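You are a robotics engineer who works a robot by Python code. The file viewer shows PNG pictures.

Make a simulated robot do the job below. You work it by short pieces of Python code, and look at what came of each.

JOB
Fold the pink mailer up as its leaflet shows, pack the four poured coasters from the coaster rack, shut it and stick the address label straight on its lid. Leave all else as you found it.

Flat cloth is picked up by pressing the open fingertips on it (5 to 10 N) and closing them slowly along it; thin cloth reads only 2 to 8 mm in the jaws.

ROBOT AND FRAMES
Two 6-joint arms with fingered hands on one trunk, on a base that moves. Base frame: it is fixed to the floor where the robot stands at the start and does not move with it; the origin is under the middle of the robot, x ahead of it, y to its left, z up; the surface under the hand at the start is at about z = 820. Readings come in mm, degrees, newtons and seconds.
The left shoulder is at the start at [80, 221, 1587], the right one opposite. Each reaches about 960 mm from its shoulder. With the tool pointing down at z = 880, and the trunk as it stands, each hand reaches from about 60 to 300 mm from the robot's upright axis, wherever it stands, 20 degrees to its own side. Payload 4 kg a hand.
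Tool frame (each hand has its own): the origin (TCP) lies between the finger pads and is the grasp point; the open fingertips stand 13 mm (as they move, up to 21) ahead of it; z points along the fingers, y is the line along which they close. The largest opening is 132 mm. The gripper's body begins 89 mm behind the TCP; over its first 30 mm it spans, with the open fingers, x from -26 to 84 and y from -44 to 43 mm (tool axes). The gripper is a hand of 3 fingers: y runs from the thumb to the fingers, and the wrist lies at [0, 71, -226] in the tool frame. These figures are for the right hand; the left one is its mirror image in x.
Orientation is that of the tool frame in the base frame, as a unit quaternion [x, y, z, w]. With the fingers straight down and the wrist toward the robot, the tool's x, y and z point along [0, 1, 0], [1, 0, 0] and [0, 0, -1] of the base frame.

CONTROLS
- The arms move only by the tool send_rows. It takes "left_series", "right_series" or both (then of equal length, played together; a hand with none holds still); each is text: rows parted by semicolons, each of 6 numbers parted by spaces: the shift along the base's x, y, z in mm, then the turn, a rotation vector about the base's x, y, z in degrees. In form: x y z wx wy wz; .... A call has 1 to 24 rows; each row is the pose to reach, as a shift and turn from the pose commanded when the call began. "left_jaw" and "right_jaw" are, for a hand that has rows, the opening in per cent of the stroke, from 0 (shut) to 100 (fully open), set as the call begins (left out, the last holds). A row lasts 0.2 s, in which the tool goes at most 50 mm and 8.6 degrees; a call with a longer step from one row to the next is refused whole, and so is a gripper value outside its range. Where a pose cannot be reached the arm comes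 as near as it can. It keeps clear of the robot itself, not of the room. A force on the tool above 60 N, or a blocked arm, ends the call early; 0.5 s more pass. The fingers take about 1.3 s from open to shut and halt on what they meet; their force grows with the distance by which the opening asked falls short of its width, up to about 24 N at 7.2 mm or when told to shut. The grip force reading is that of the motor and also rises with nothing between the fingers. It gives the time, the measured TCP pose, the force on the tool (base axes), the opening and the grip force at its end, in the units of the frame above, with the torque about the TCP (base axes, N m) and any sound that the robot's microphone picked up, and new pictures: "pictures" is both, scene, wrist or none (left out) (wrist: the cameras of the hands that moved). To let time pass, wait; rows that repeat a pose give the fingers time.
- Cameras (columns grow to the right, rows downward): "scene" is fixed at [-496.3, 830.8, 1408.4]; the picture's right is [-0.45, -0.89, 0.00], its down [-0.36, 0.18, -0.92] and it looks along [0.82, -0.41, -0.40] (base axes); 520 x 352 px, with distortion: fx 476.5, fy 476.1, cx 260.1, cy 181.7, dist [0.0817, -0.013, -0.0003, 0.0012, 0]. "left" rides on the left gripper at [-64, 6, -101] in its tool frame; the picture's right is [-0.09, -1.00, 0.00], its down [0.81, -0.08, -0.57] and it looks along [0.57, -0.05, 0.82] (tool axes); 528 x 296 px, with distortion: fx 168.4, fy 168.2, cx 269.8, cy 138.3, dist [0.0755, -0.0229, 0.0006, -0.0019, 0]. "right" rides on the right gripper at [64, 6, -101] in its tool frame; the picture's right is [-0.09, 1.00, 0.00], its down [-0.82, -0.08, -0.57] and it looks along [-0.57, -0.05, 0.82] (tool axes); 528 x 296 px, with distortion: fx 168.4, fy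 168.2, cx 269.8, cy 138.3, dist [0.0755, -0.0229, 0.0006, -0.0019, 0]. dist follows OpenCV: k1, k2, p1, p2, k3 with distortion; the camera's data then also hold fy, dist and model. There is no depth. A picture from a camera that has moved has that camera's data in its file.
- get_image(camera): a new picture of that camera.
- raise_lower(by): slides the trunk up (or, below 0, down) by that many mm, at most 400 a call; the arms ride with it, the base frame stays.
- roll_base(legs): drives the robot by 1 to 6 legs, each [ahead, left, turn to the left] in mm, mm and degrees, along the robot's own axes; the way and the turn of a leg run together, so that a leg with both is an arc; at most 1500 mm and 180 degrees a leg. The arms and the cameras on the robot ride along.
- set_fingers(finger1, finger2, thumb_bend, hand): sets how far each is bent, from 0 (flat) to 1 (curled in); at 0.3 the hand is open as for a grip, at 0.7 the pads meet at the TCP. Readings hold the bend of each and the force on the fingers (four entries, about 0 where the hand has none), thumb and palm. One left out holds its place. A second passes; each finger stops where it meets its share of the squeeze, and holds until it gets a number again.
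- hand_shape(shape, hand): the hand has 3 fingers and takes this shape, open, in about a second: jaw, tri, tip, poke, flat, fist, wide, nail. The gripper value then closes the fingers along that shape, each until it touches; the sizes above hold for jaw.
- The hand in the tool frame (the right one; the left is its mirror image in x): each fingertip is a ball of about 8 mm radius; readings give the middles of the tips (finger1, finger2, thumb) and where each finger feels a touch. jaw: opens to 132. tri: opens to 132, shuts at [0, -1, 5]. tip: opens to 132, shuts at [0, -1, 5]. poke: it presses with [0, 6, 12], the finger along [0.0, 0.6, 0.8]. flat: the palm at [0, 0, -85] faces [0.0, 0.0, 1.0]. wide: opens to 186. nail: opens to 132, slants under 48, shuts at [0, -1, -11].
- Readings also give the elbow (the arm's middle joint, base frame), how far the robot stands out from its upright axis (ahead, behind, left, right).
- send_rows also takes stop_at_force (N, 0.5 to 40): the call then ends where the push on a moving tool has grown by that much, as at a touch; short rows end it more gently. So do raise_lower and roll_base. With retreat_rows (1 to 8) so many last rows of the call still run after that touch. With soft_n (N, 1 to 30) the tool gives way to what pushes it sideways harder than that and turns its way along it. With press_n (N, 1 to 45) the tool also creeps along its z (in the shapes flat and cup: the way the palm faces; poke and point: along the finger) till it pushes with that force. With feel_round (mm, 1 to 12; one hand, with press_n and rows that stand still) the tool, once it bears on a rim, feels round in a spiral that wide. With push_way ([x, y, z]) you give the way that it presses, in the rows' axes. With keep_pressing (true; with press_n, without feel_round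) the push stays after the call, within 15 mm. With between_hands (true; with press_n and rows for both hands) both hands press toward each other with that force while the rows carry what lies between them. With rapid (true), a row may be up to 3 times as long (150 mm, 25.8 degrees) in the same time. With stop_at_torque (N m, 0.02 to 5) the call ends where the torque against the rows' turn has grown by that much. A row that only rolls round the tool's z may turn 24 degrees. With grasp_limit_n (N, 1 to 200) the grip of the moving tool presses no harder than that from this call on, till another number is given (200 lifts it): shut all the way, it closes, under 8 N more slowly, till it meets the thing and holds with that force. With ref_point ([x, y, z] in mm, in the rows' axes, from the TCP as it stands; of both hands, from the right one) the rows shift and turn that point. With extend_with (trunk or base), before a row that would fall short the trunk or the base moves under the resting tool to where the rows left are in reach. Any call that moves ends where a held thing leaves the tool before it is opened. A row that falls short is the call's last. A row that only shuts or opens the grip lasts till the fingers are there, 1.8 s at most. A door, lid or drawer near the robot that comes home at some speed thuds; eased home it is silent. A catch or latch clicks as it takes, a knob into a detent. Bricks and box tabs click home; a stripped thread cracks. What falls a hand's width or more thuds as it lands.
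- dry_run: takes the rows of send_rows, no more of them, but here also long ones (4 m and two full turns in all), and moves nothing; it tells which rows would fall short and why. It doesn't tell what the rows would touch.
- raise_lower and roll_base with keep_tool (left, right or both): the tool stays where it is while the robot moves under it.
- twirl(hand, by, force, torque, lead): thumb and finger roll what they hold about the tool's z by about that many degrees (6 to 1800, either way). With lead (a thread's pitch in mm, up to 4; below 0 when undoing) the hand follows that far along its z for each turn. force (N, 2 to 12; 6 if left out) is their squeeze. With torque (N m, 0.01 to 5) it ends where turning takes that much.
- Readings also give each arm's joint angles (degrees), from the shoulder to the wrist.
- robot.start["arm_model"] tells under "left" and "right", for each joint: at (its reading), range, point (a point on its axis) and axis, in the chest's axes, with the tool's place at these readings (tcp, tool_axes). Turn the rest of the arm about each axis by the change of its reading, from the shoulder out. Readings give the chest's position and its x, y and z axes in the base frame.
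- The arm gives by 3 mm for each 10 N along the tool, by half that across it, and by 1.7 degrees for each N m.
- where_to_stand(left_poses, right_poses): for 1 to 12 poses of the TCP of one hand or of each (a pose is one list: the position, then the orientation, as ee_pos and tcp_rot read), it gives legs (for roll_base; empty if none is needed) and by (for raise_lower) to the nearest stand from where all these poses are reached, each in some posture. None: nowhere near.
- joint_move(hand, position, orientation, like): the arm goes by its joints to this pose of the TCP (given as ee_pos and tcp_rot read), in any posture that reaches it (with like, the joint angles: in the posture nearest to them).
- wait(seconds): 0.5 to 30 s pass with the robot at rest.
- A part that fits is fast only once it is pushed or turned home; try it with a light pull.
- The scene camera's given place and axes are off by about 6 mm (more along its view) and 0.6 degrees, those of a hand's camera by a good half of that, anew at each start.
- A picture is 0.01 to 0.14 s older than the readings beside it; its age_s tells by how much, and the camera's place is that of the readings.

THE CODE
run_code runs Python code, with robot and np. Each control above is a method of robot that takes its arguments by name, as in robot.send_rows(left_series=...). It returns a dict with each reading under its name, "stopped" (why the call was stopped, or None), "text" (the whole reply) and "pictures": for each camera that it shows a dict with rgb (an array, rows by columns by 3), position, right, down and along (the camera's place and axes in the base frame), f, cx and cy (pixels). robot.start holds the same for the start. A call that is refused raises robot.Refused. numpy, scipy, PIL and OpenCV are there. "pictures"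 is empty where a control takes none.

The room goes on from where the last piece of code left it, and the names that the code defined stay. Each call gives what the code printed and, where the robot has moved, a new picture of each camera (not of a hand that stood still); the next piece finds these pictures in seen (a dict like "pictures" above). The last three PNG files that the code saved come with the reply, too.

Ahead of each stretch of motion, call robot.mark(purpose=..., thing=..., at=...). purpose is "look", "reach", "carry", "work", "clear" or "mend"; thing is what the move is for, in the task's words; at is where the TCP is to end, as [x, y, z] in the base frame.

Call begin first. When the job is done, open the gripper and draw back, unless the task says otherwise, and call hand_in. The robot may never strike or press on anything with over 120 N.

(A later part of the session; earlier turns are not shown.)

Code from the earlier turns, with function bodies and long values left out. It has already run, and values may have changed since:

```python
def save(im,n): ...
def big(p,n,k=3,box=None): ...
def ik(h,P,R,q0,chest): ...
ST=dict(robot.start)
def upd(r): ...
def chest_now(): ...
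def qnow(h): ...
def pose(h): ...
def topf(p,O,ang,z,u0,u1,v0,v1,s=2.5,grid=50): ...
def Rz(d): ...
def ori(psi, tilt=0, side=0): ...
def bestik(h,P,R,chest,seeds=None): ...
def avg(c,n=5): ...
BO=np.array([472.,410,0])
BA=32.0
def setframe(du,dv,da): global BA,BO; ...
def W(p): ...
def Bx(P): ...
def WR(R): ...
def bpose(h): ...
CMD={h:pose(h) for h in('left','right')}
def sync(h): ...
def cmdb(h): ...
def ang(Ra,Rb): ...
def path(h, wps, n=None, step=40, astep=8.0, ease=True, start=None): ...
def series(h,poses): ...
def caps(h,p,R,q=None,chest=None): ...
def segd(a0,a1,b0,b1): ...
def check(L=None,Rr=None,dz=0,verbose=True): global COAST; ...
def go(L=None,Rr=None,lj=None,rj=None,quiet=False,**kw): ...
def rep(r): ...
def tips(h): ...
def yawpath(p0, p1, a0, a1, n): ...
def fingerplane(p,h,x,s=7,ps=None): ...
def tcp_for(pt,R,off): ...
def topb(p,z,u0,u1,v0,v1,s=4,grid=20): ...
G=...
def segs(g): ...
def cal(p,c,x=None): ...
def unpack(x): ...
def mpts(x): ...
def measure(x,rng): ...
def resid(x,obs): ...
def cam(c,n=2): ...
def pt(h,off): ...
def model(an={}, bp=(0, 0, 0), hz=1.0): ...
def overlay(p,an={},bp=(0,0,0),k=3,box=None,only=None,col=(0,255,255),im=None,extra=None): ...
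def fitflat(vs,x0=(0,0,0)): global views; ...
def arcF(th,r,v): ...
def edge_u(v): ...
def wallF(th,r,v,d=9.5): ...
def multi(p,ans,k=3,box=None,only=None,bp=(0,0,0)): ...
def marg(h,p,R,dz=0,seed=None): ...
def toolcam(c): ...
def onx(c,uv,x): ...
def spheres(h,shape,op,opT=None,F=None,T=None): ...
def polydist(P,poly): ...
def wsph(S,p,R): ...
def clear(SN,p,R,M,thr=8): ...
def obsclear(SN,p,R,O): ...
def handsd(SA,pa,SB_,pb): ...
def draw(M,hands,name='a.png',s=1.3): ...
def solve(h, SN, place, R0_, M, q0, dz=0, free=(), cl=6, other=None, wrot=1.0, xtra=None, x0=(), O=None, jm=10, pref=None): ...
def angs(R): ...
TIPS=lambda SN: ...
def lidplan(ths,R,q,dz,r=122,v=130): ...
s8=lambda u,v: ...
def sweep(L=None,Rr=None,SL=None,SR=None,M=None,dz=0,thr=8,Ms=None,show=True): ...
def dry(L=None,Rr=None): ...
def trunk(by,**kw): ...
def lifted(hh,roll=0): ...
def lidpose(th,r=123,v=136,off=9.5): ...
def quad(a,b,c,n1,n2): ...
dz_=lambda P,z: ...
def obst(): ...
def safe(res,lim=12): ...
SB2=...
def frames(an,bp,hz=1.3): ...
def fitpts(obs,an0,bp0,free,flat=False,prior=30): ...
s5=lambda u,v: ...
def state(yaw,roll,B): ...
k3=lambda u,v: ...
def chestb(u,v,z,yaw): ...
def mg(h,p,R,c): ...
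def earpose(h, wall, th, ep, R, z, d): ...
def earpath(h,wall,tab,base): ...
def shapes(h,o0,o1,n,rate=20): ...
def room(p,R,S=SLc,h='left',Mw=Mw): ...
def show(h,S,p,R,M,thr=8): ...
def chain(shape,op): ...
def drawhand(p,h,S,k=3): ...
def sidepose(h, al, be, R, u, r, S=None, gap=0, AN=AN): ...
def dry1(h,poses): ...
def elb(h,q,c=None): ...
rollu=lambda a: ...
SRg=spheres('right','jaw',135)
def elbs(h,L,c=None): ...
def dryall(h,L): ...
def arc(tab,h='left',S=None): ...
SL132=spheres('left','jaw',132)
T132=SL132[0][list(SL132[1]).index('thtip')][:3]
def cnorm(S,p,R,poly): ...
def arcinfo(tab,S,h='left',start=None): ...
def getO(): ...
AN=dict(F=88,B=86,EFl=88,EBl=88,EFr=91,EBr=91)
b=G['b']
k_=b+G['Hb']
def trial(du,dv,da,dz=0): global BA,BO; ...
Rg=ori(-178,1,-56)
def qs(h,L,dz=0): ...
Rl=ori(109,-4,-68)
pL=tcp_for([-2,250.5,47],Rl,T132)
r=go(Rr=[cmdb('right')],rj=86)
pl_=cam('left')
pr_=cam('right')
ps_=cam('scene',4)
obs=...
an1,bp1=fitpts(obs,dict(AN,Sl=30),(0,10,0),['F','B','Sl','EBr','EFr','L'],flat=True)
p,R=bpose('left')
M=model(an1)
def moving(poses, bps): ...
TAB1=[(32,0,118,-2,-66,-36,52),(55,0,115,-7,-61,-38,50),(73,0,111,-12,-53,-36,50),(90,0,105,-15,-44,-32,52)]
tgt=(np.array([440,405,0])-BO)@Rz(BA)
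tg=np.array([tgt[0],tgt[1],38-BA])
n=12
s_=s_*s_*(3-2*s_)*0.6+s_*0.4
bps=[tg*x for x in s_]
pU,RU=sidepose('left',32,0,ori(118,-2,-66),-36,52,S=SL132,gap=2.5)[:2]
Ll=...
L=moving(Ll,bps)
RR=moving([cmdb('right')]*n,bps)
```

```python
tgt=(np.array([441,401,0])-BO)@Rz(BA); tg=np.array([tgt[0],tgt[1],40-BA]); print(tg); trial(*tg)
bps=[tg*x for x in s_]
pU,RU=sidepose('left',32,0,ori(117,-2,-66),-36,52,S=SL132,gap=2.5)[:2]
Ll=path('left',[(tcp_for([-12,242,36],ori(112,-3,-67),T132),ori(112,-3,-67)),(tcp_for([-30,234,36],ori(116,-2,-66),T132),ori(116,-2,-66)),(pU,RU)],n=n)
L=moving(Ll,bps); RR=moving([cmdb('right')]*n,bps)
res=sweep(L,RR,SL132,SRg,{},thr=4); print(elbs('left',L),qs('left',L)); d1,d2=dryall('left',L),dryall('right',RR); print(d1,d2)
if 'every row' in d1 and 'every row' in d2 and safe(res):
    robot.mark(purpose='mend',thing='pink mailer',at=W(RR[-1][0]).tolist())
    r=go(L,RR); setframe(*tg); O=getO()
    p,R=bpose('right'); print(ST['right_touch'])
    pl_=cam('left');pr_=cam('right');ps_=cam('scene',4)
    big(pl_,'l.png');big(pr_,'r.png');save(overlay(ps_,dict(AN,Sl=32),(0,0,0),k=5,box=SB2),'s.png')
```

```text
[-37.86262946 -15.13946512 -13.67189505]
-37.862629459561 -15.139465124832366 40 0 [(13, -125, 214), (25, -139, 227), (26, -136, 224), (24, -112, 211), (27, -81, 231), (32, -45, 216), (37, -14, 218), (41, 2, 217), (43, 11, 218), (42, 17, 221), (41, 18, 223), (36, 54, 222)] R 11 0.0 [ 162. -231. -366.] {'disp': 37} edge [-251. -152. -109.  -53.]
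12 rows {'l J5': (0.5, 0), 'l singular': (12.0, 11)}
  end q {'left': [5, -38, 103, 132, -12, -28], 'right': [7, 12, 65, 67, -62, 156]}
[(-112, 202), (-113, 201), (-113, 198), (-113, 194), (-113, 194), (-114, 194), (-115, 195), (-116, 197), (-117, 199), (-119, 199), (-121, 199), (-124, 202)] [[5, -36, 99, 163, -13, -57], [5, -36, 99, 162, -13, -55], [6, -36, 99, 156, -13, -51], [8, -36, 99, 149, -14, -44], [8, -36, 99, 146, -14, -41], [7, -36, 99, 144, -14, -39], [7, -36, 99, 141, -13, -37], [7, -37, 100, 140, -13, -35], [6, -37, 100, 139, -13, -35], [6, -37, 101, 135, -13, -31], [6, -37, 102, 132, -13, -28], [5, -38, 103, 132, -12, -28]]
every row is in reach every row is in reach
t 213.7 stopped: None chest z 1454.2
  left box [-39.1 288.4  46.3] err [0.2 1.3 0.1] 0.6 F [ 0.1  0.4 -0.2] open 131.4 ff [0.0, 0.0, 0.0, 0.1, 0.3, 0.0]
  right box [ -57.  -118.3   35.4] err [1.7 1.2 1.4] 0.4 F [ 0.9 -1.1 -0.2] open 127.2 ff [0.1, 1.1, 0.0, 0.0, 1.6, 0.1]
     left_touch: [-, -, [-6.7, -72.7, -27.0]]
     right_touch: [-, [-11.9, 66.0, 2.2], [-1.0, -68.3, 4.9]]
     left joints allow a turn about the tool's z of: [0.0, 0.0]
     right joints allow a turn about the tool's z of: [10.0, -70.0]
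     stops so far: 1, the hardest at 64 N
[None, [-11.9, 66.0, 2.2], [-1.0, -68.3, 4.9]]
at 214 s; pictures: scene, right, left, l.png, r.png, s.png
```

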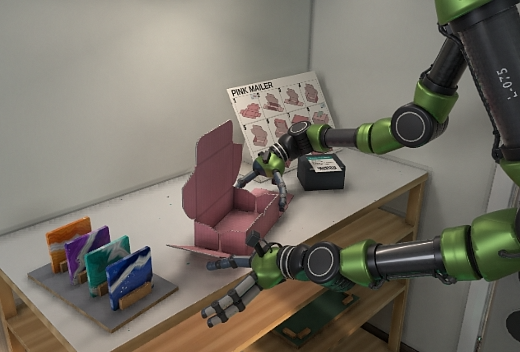

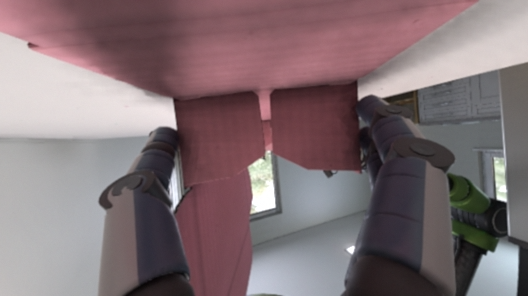

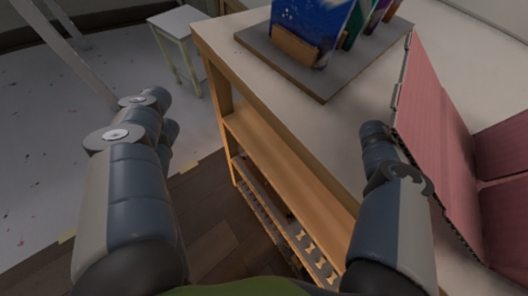

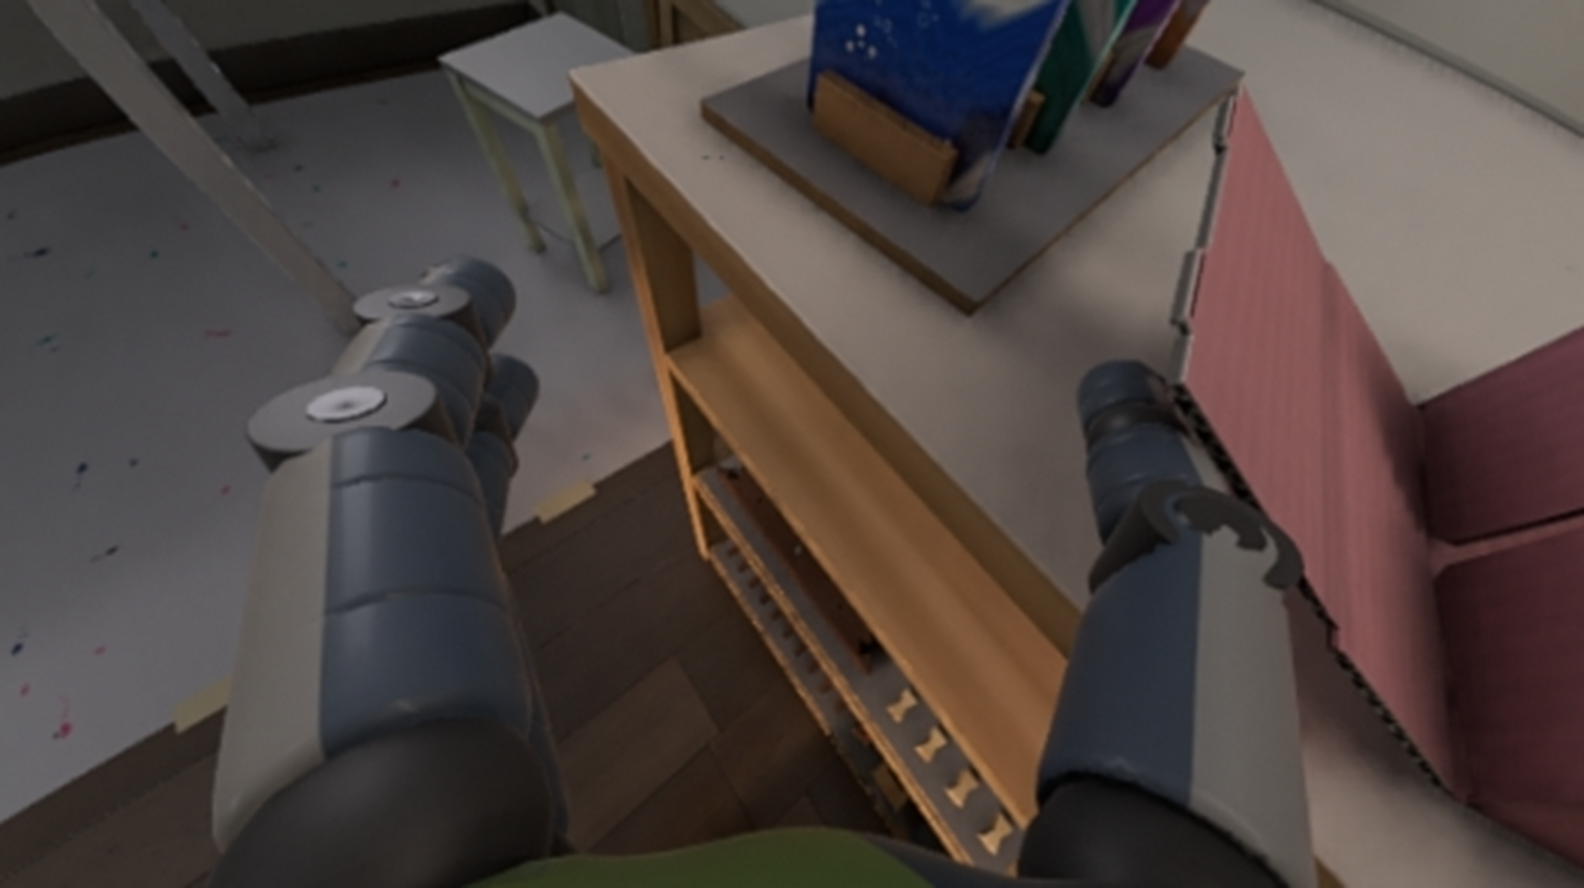

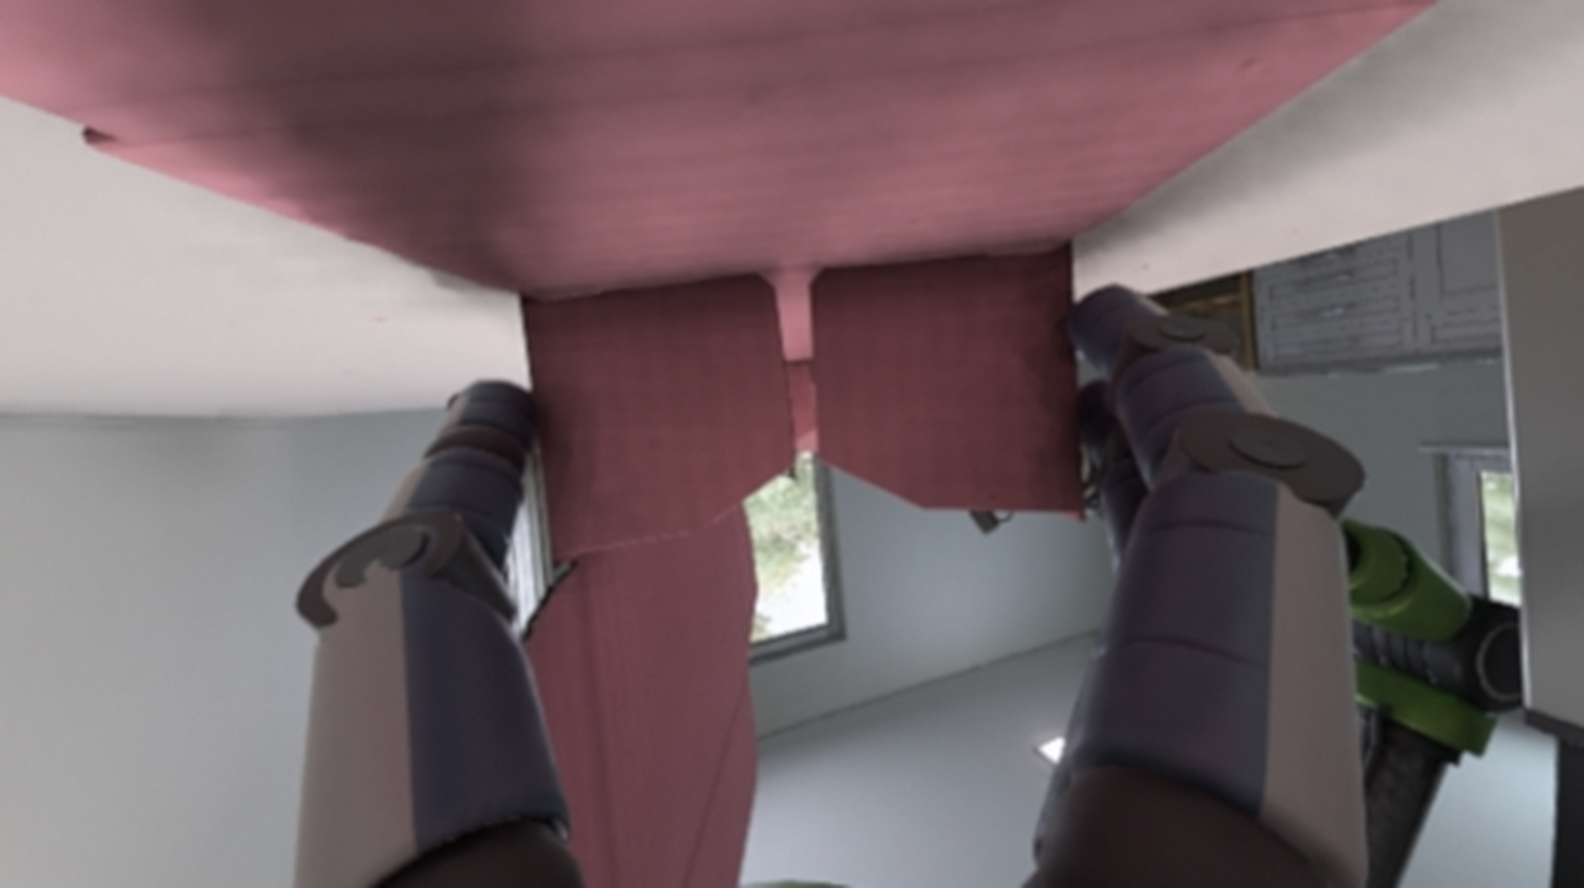

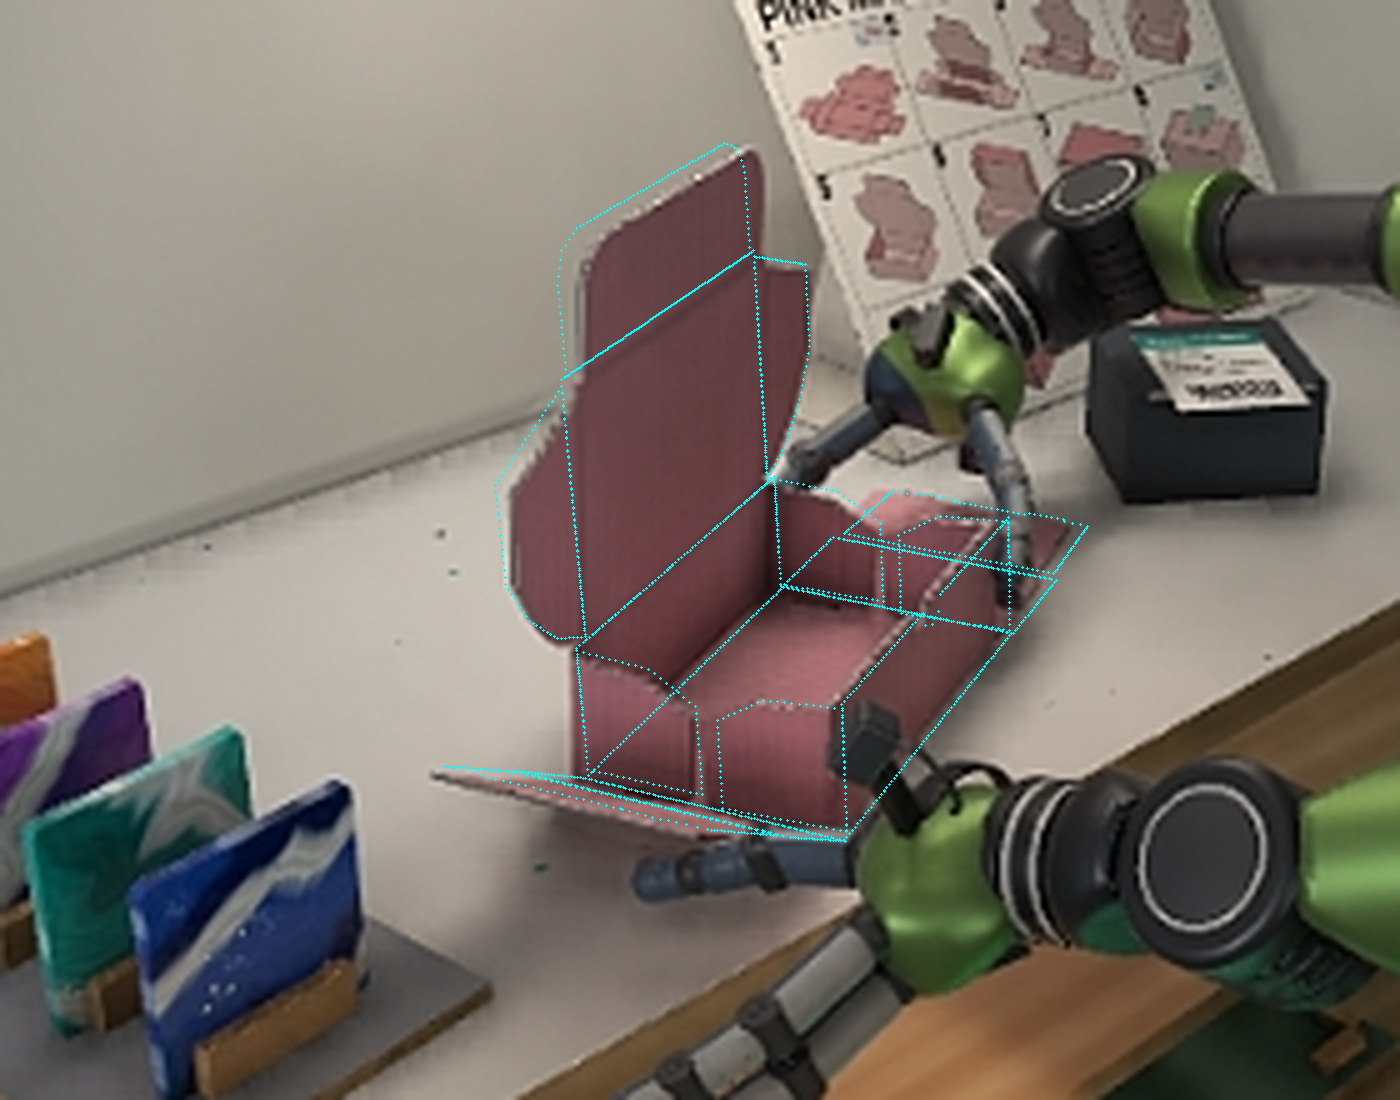

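```python
obs=[(pr_,k3(519,293),'base',b,-107),(pr_,k3(1073,237),'base',-b,-107),(pr_,k3(85,133),'Sr',67.5,-176.3),
(pr_,k3(554,562),'EBr',132.5,-G['e']),(pr_,k3(793,463),'EBr',b+49,-G['eo']),(pr_,k3(700,528),'EBr',130.3,-143),
(pr_,k3(817,455),'EFr',-b-49,-G['eo']),(pr_,k3(922,507),'EFr',-130.3,-143),(pr_,k3(1081,513),'EFr',-132.5,-G['e']),
(ps_,s5(578,385),'L',G['lid'],G['w']),(ps_,s5(760,260),'L',G['lid'],-G['w']),(ps_,s5(580,645),'L',k_,G['w']),(ps_,s5(770,484),'L',k_,-G['w']),(ps_,s5(431,774),'Il',61,G['so']),(ps_,s5(808,268),'Wr',237,-G['wo']),(ps_,s5(509,492),'Wl',237,G['wo']),(ps_,s5(833,706),'F',-134.8,G['e']),
(pl_,k3(1241,90),'Il',61,G['so']),(pl_,k3(1184,388),'Il',-61,G['so']),(pl_,k3(1418,405),'base',b,107),(pl_,k3(1455,795),'base',-b,107),(pl_,k3(1328,260),'Sl',67.5,176.3),(pl_,k3(1331,630),'Sl',-67.5,176.3)]
an1,bp1=fitpts(obs,dict(AN,Sl=30),(0,0,0,0,0,0),['F','B','Sl','EBr','EFr','L'])
an1,bp1=fitpts(obs,dict(AN,Sl=30),(0,0,0),['F','B','Sl'],flat=True)
setframe(*bp1); O=getO(); print(BO,BA)
for h in CMD: print(h,np.round(bpose(h)[0],1),angs(bpose(h)[1]),np.round(tips(h),1).tolist())
p,R=bpose('right'); print('touch',[np.round(p+R@np.array(t),1).tolist() for t in ST['right_touch'] if t])
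p,R=bpose('left'); print('touch',[np.round(p+R@np.array(t),1).tolist() for t in ST['left_touch'] if t])
M=model(an1); print(clear(SL132,*bpose('left'),M)); print(ST['right_bend'],ST['right_grip_force'],ST['right_fingertips'],ST['left_bend'])
save(overlay(ps_,an1,(0,0,0),k=5,box=SB2),'s.png')
```

```text
bp [ 4.8  5.6  0.7  0.7  0.3 -0. ] {'F': 92.5, 'B': 91.9, 'EFl': 88, 'EBl': 88, 'EFr': 90.0, 'EBr': 85.7, 'Sl': 31.5, 'L': -0.3} err [2.4 1.3 0.4 1.1 0.5 2.  1.  1.3 0.4 0.5 1.4 0.5 1.9 0.9 0.6 0.7 1.  2.6
 4.  3.7 2.3 2.3 7. ]
bp [4.9 5.4 0.6] {'F': 92.4, 'B': 91.5, 'EFl': 88, 'EBl': 88, 'EFr': 91, 'EBr': 91, 'Sl': 32.2} err [2.6 1.5 0.9 1.4 0.9 2.1 1.3 1.  0.3 1.  1.1 0.1 2.  0.9 0.3 0.9 1.  1.8
 3.3 4.9 4.2 2.5 6.5]
[441.22799354 408.30324177   0.        ] 40.58305150850923
left [-74.9 290.   46.3] [117, -1, -66] [[-99.3, 361.1, 52.9], [-107.8, 355.2, 31.6], [-37.8, 223.9, 46.4]]
right [  -0.2 -110.2   35.4] [-179, 1, -56] [[-70.0, -113.3, 23.4], [-73.2, -100.5, 44.5], [73.8, -105.3, 32.6]]
touch [[-66.1, -102.9, 45.5], [68.0, -104.4, 32.1]]
touch [[-62.1, 215.6, 65.2]]
{('th2', 'Il'): 2.0}
[0.33, 0.31, 0.31] 0.7 [[12.3, 69.6, 5.9], [-12.4, 73.0, 4.9], [-1.0, -74.1, 3.7]] [0.3, 0.3, 0.3]
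at 214 s; pictures: s.png
```

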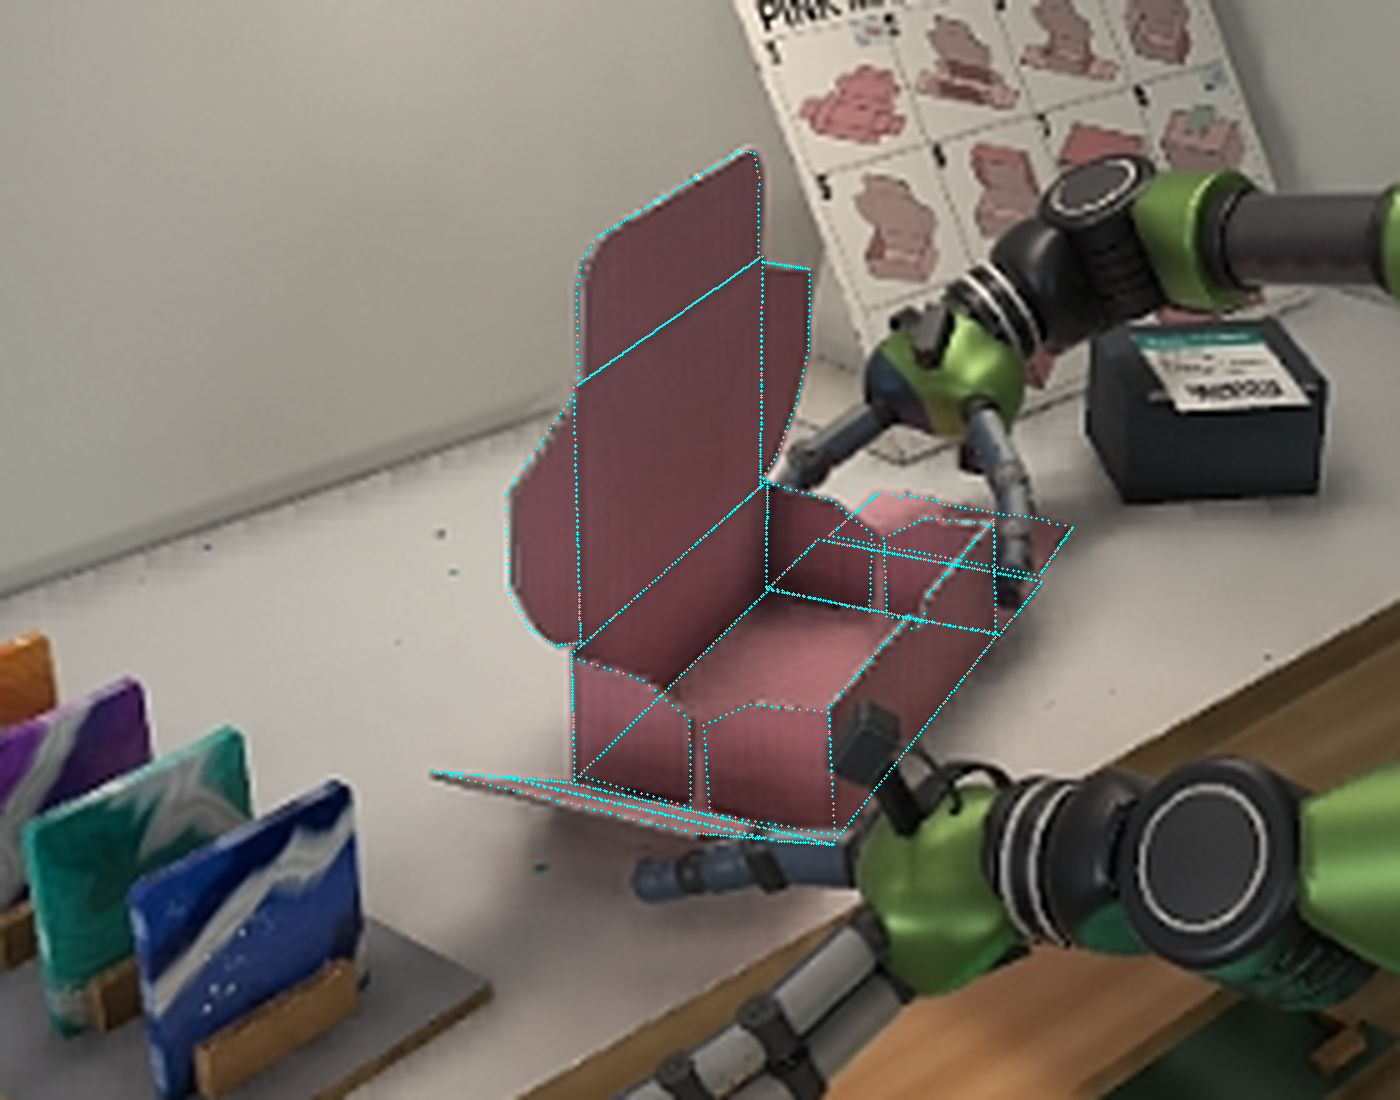

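```python
def slip(tab,S,h='left'):
    s=1 if h=='left' else -1; n_='l' if s>0 else 'r'; prev=None; out=[]; m=np.array([x[0]=='t' for x in S[1]])
    for al,be,ps,tl,sd,u,rr in tab:
        p,R,M_,k=sidepose(h,al,be,ori(s*ps,tl,s*sd),u,rr,S=S); an=dict(AN); an.update({'S'+n_:al,'I'+n_:be}); T=frames(an,(0,0,0))['I'+n_]
        C=wsph(S[0],p,R); d=polydist(C,M_['I'+n_])-S[0][:,3]; d[~m]=1e3; i=d.argmin(); nm,nv=cnorm((S[0][m],S[1][m]),p,R,M_['I'+n_]); c=C[i]+nv*(S[0][i,3]+1.4)
        loc=(np.linalg.inv(T)@np.r_[c,1])[:3]; sl=''
        if prev:
            hp=p+R@(prev[1].T@(prev[2]-prev[0])); l2=(np.linalg.inv(T)@np.r_[hp,1])[:3]; sl=np.round((l2-prev[3])[:2]*[1,s])
        print(al,be,nm,'at u,r',np.round([loc[0],abs(loc[1])-G['s2']]),'slip',sl,'tcp',np.round(p),{a+'-'+b_:v for (a,b_),v in clear(S,p,R,M_,4).items() if b_!='I'+n_})
        prev=(p,R,c,loc); out.append((p,R))
    return out
ch=chest_now(); AN.update(F=92,B=90)
TAB1=[(32,0,117,-1,-66,-37,49),(43,0,116,-3,-64,-36,45),(54,0,114,-6,-61,-35,41),(64,0,112,-9,-57,-33,39),(74,0,109,-12,-53,-31,37),(83,0,106,-14,-48,-29,37),(90,0,103,-15,-44,-27,38)]
A1=slip(TAB1,SL132); print(elbs('left',A1),qs('left',A1)); print(dryall('left',A1))
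```

```text
32 0 th2 at u,r [-62.  52.] slip  tcp [-74. 289.  48.] {}
43 0 th2 at u,r [-61.  51.] slip [1. 2.] tcp [-72. 275.  65.] {}
54 0 th2 at u,r [-60.  50.] slip [1. 2.] tcp [-68. 258.  78.] {}
64 0 th2 at u,r [-61.  55.] slip [2. 4.] tcp [-64. 240.  87.] {}
74 0 th2 at u,r [-47.  47.] slip [3. 3.] tcp [-58. 218.  92.] {}
83 0 thtip at u,r [-29.  37.] slip [2. 4.] tcp [-52. 200.  96.] {}
90 0 thtip at u,r [-27.  38.] slip [1. 2.] tcp [-46. 187.  98.] {}
[(-124, 206), (-130, 216), (-133, 218), (-131, 216), (-125, 212), (-113, 204), (-99, 198)] [[4, -38, 103, 134, -10, -30], [1, -39, 108, 119, -7, -11], [0, -39, 111, 90, -9, 21], [1, -39, 115, 72, -14, 43], [2, -38, 117, 68, -21, 52], [5, -36, 118, 63, -31, 60], [7, -34, 119, 61, -40, 64]]
every row is in reach
at 214 s; pictures: scene
```

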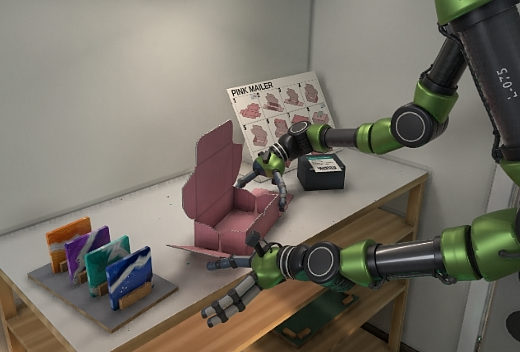

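```python
TAB1=[(32,0,117,-1,-66,-37,49),(43,0,115,-4,-64,-37,41),(54,0,113,-7,-61,-37,33),(64,0,111,-10,-57,-36,26)]
A1=slip(TAB1,SL132); L=path('left',A1[1:],n=9); print(elbs('left',L),qs('left',L)); d1=dryall('left',L); print(d1)
if 'every row' in d1:
    robot.mark(purpose='work',thing='pink mailer left side wall',at=W(L[-1][0]).tolist())
    r=go(L); print(ST['right_bend'],ST['right_grip_force'])
    pl_=cam('left');pr_=cam('right');ps_=cam('scene',4)
    big(pl_,'l.png');big(pr_,'r.png');save(overlay(ps_,dict(an1,Sl=64),(0,0,0),k=5,box=SB2),'s.png')
```

```text
32 0 th2 at u,r [-62.  52.] slip  tcp [-74. 289.  48.] {}
43 0 th2 at u,r [-62.  47.] slip [-0. -2.] tcp [-72. 273.  62.] {}
54 0 th2 at u,r [-62.  42.] slip [ 0. -2.] tcp [-69. 253.  70.] {}
64 0 th2 at u,r [-60.  38.] slip [ 1. -1.] tcp [-65. 233.  74.] {}
[(-126, 204), (-128, 208), (-129, 212), (-130, 214), (-130, 216), (-131, 218), (-130, 218), (-129, 218), (-128, 219)] [[4, -38, 104, 127, -11, -22], [3, -39, 106, 123, -10, -16], [2, -39, 107, 117, -10, -9], [1, -39, 108, 111, -10, -2], [1, -39, 109, 105, -10, 6], [0, -39, 110, 99, -11, 13], [0, -39, 111, 93, -12, 20], [0, -39, 111, 88, -13, 26], [0, -39, 112, 84, -14, 31]]
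every row is in reach
t 216.1 stopped: None chest z 1454.2
  left box [-64.7 233.5  73.8] err [ 0.7  0.1 -0.7] 0.3 F [-1.2  0.9 -0.8] open 131.6 ff [0.0, 0.0, 0.0, 0.0, 1.0, 0.1]
  right box [  -0.3 -110.5   35.4] err [1.3 1.2 1.4] 0.4 F [ 0.2 -1.1  1.2] open 127.2 ff [0.0, 1.3, 0.1, 0.0, 1.9, 0.0]
     left_touch: [-, -, [0.2, -74.9, -28.5]]
     right_touch: [-, [-12.5, 66.9, 1.9], [-1.7, -68.3, 5.1]]
     left joints allow a turn about the tool's z of: [340.0, 0.0]
     stops so far: 1, the hardest at 64 N
[0.33, 0.31, 0.31] 0.6
at 216 s; pictures: scene, left, l.png, r.png, s.png
```

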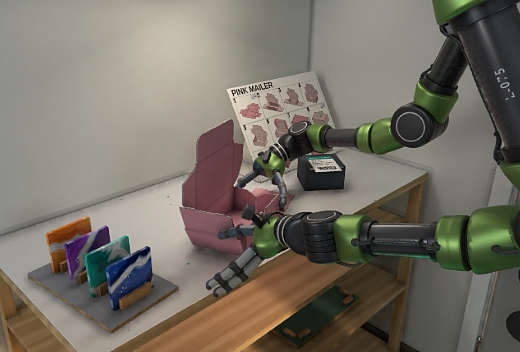

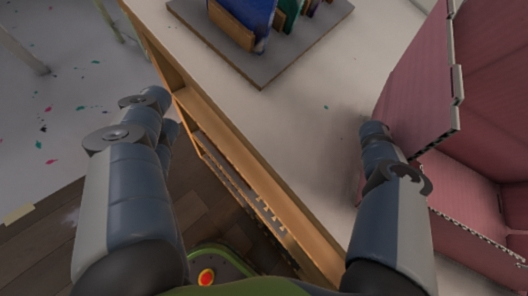

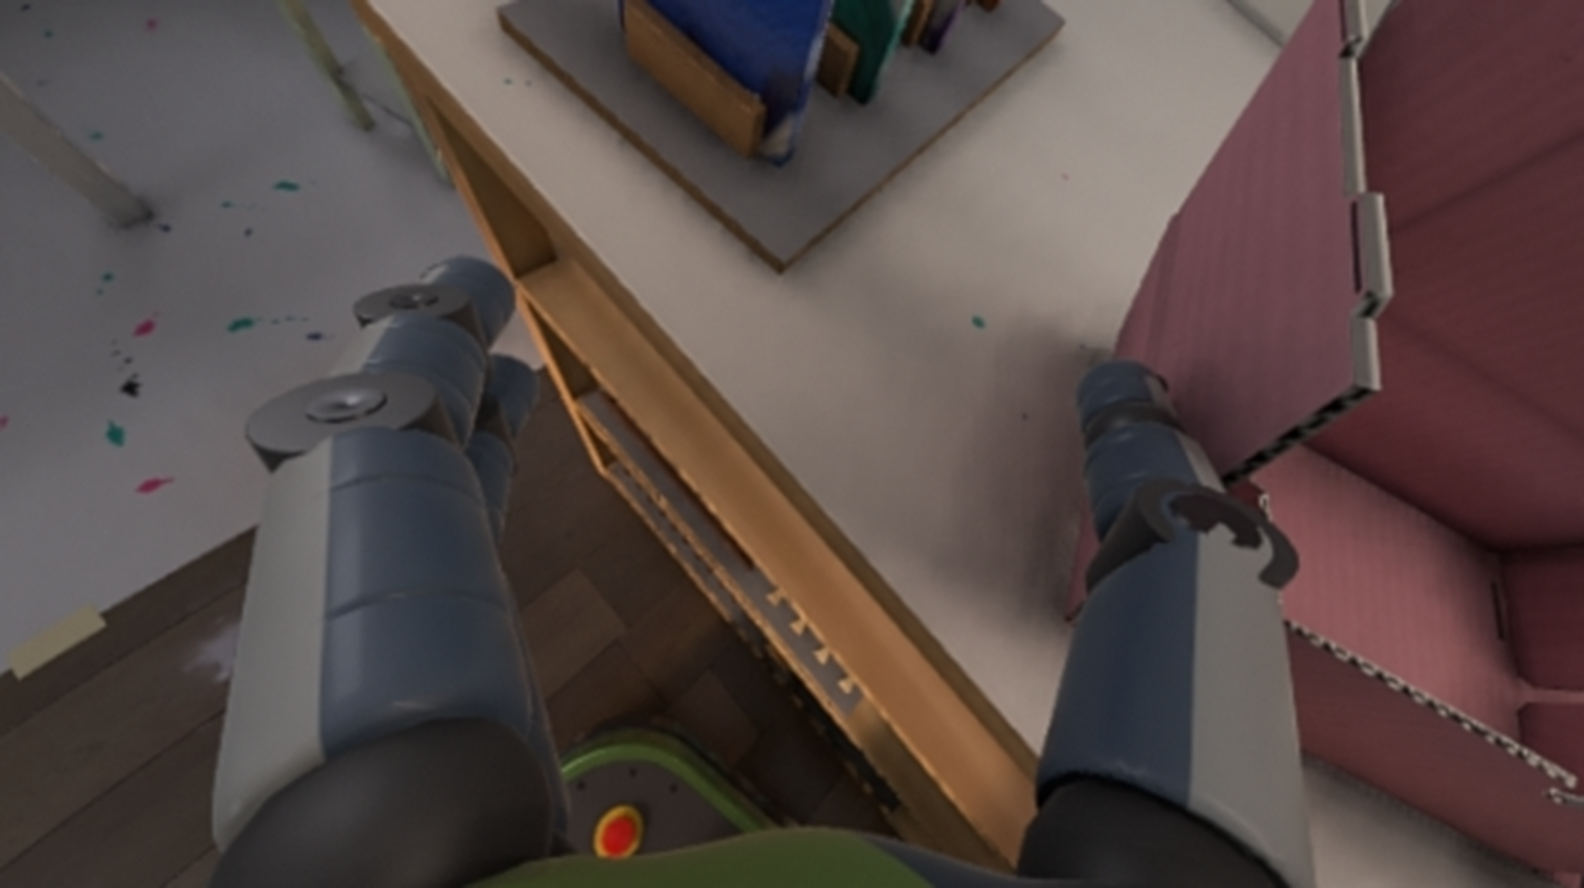

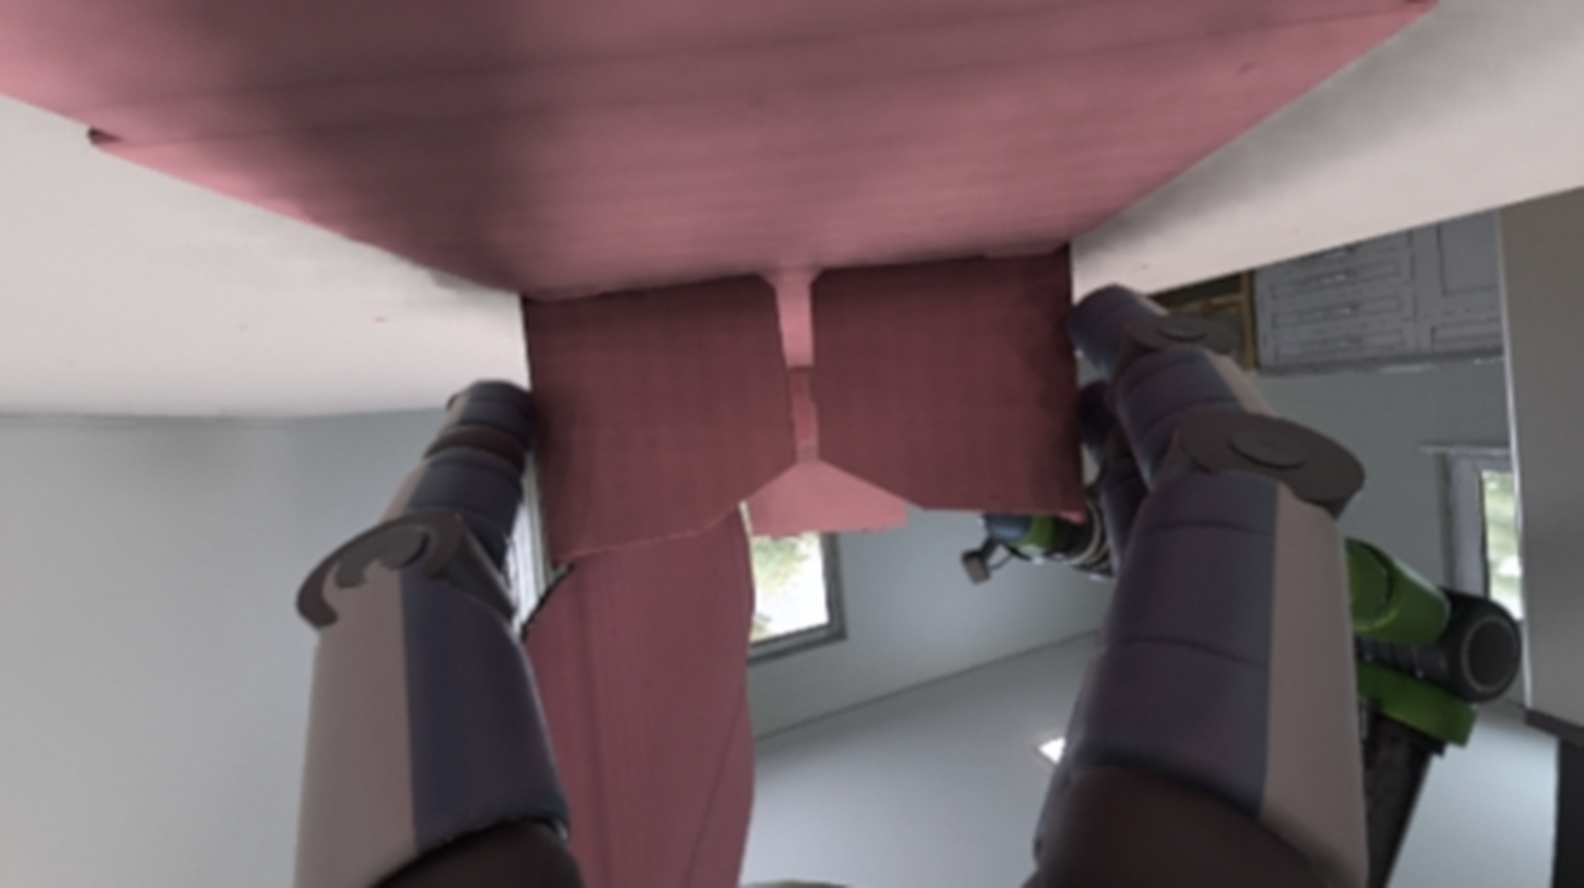

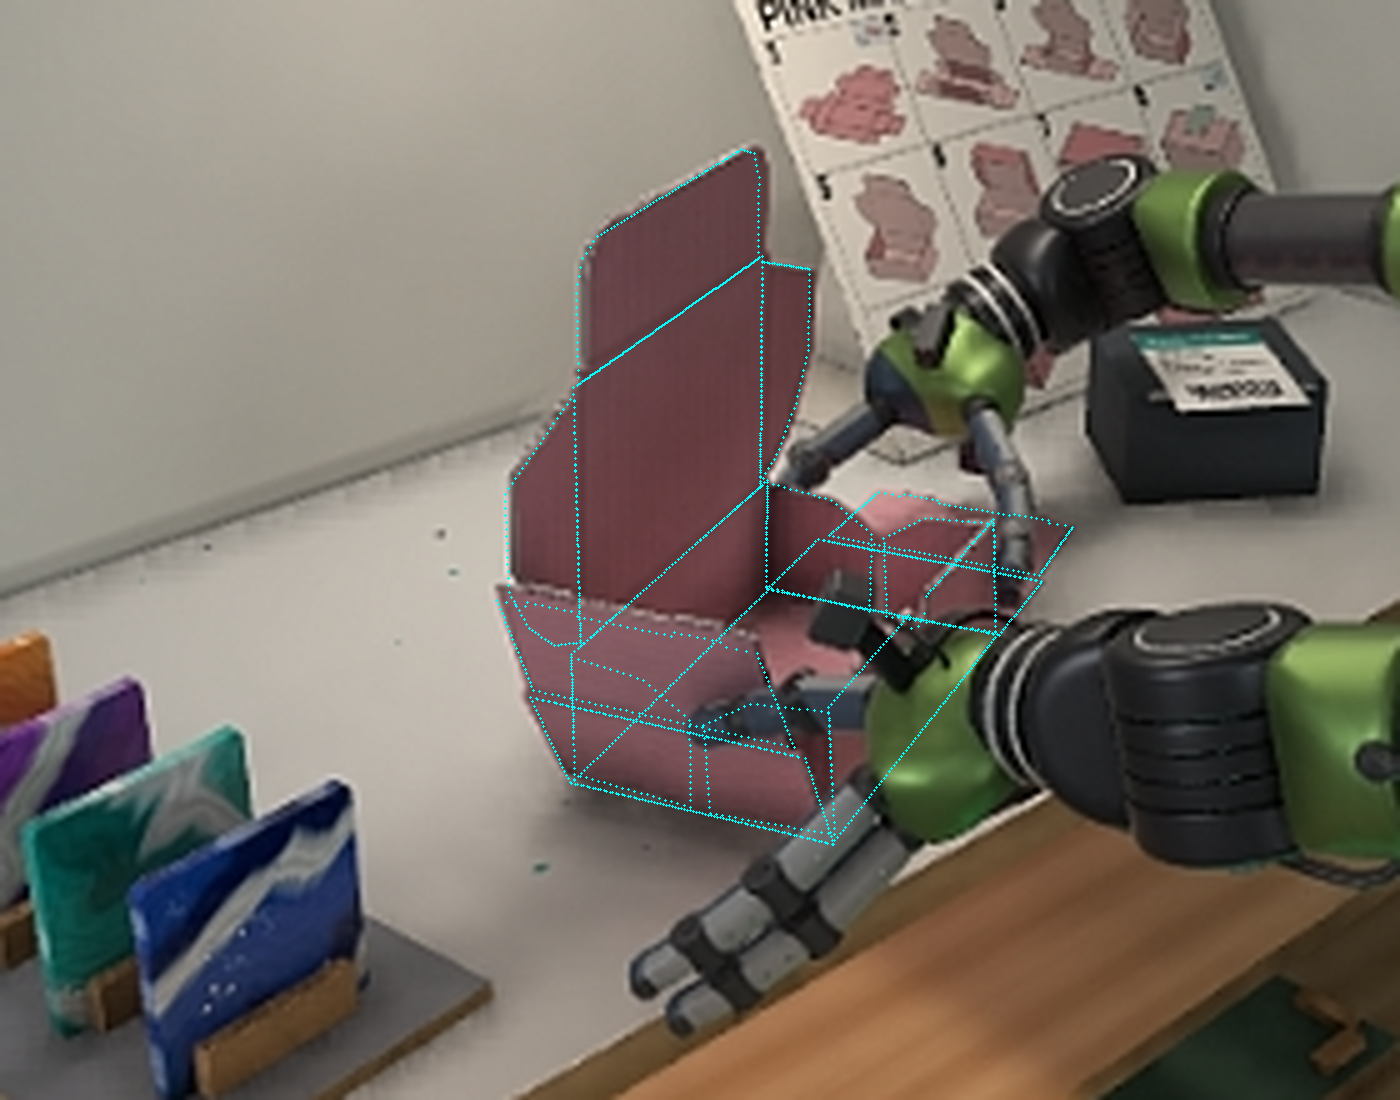

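```python
robot.mark(purpose='work',thing='pink mailer front and back walls',at=CMD['right'][0].tolist())
r=upd(robot.set_fingers(hand='right',finger1=0.285,finger2=0.29,thumb_bend=0.288)); rep(r); print(ST['right_bend'],ST['right_fingertips'])
pl_=cam('left');pr_=cam('right');ps_=cam('scene',4)
big(pl_,'l.png');big(pr_,'r.png');save(multi(ps_,[dict(an1,Sl=66,B=92),dict(an1,Sl=66,B=86)],k=5,box=SB2,only=['L','T','Wl','Il']),'s.png')
```

```text
t 217.5 stopped: None chest z 1454.2
  left box [-64.5 233.5  73.6] err [ 0.9  0.1 -0.9] 0.3 F [-0.5 -0.4  0.1] open 130.7 ff [0.1, 0.0, 0.0, 0.0, 0.8, 0.1]
  right box [  -0.9 -110.3   35.5] err [0.7 1.5 1.5] 0.4 F [ 1.2 -0.3  0.3] open 146.7 ff [0.0, 0.4, 0.1, 0.0, 0.7, 0.0]
     left_mean force: [-0.7, 0.58, -0.15]
     left_touch: [-, -, [0.1, -76.1, -28.4]]
     right_mean force: [0.67, -0.72, 0.3]
     right_touch: [-, [-13.5, 60.0, 1.1], [-5.5, -82.5, 5.0]]
     stops so far: 1, the hardest at 64 N
[0.28, 0.34, 0.19] [[12.3, 75.1, 5.1], [-11.9, 68.6, 6.8], [0.3, -86.4, -1.1]]
at 218 s; pictures: scene, right, l.png, r.png, s.png
```

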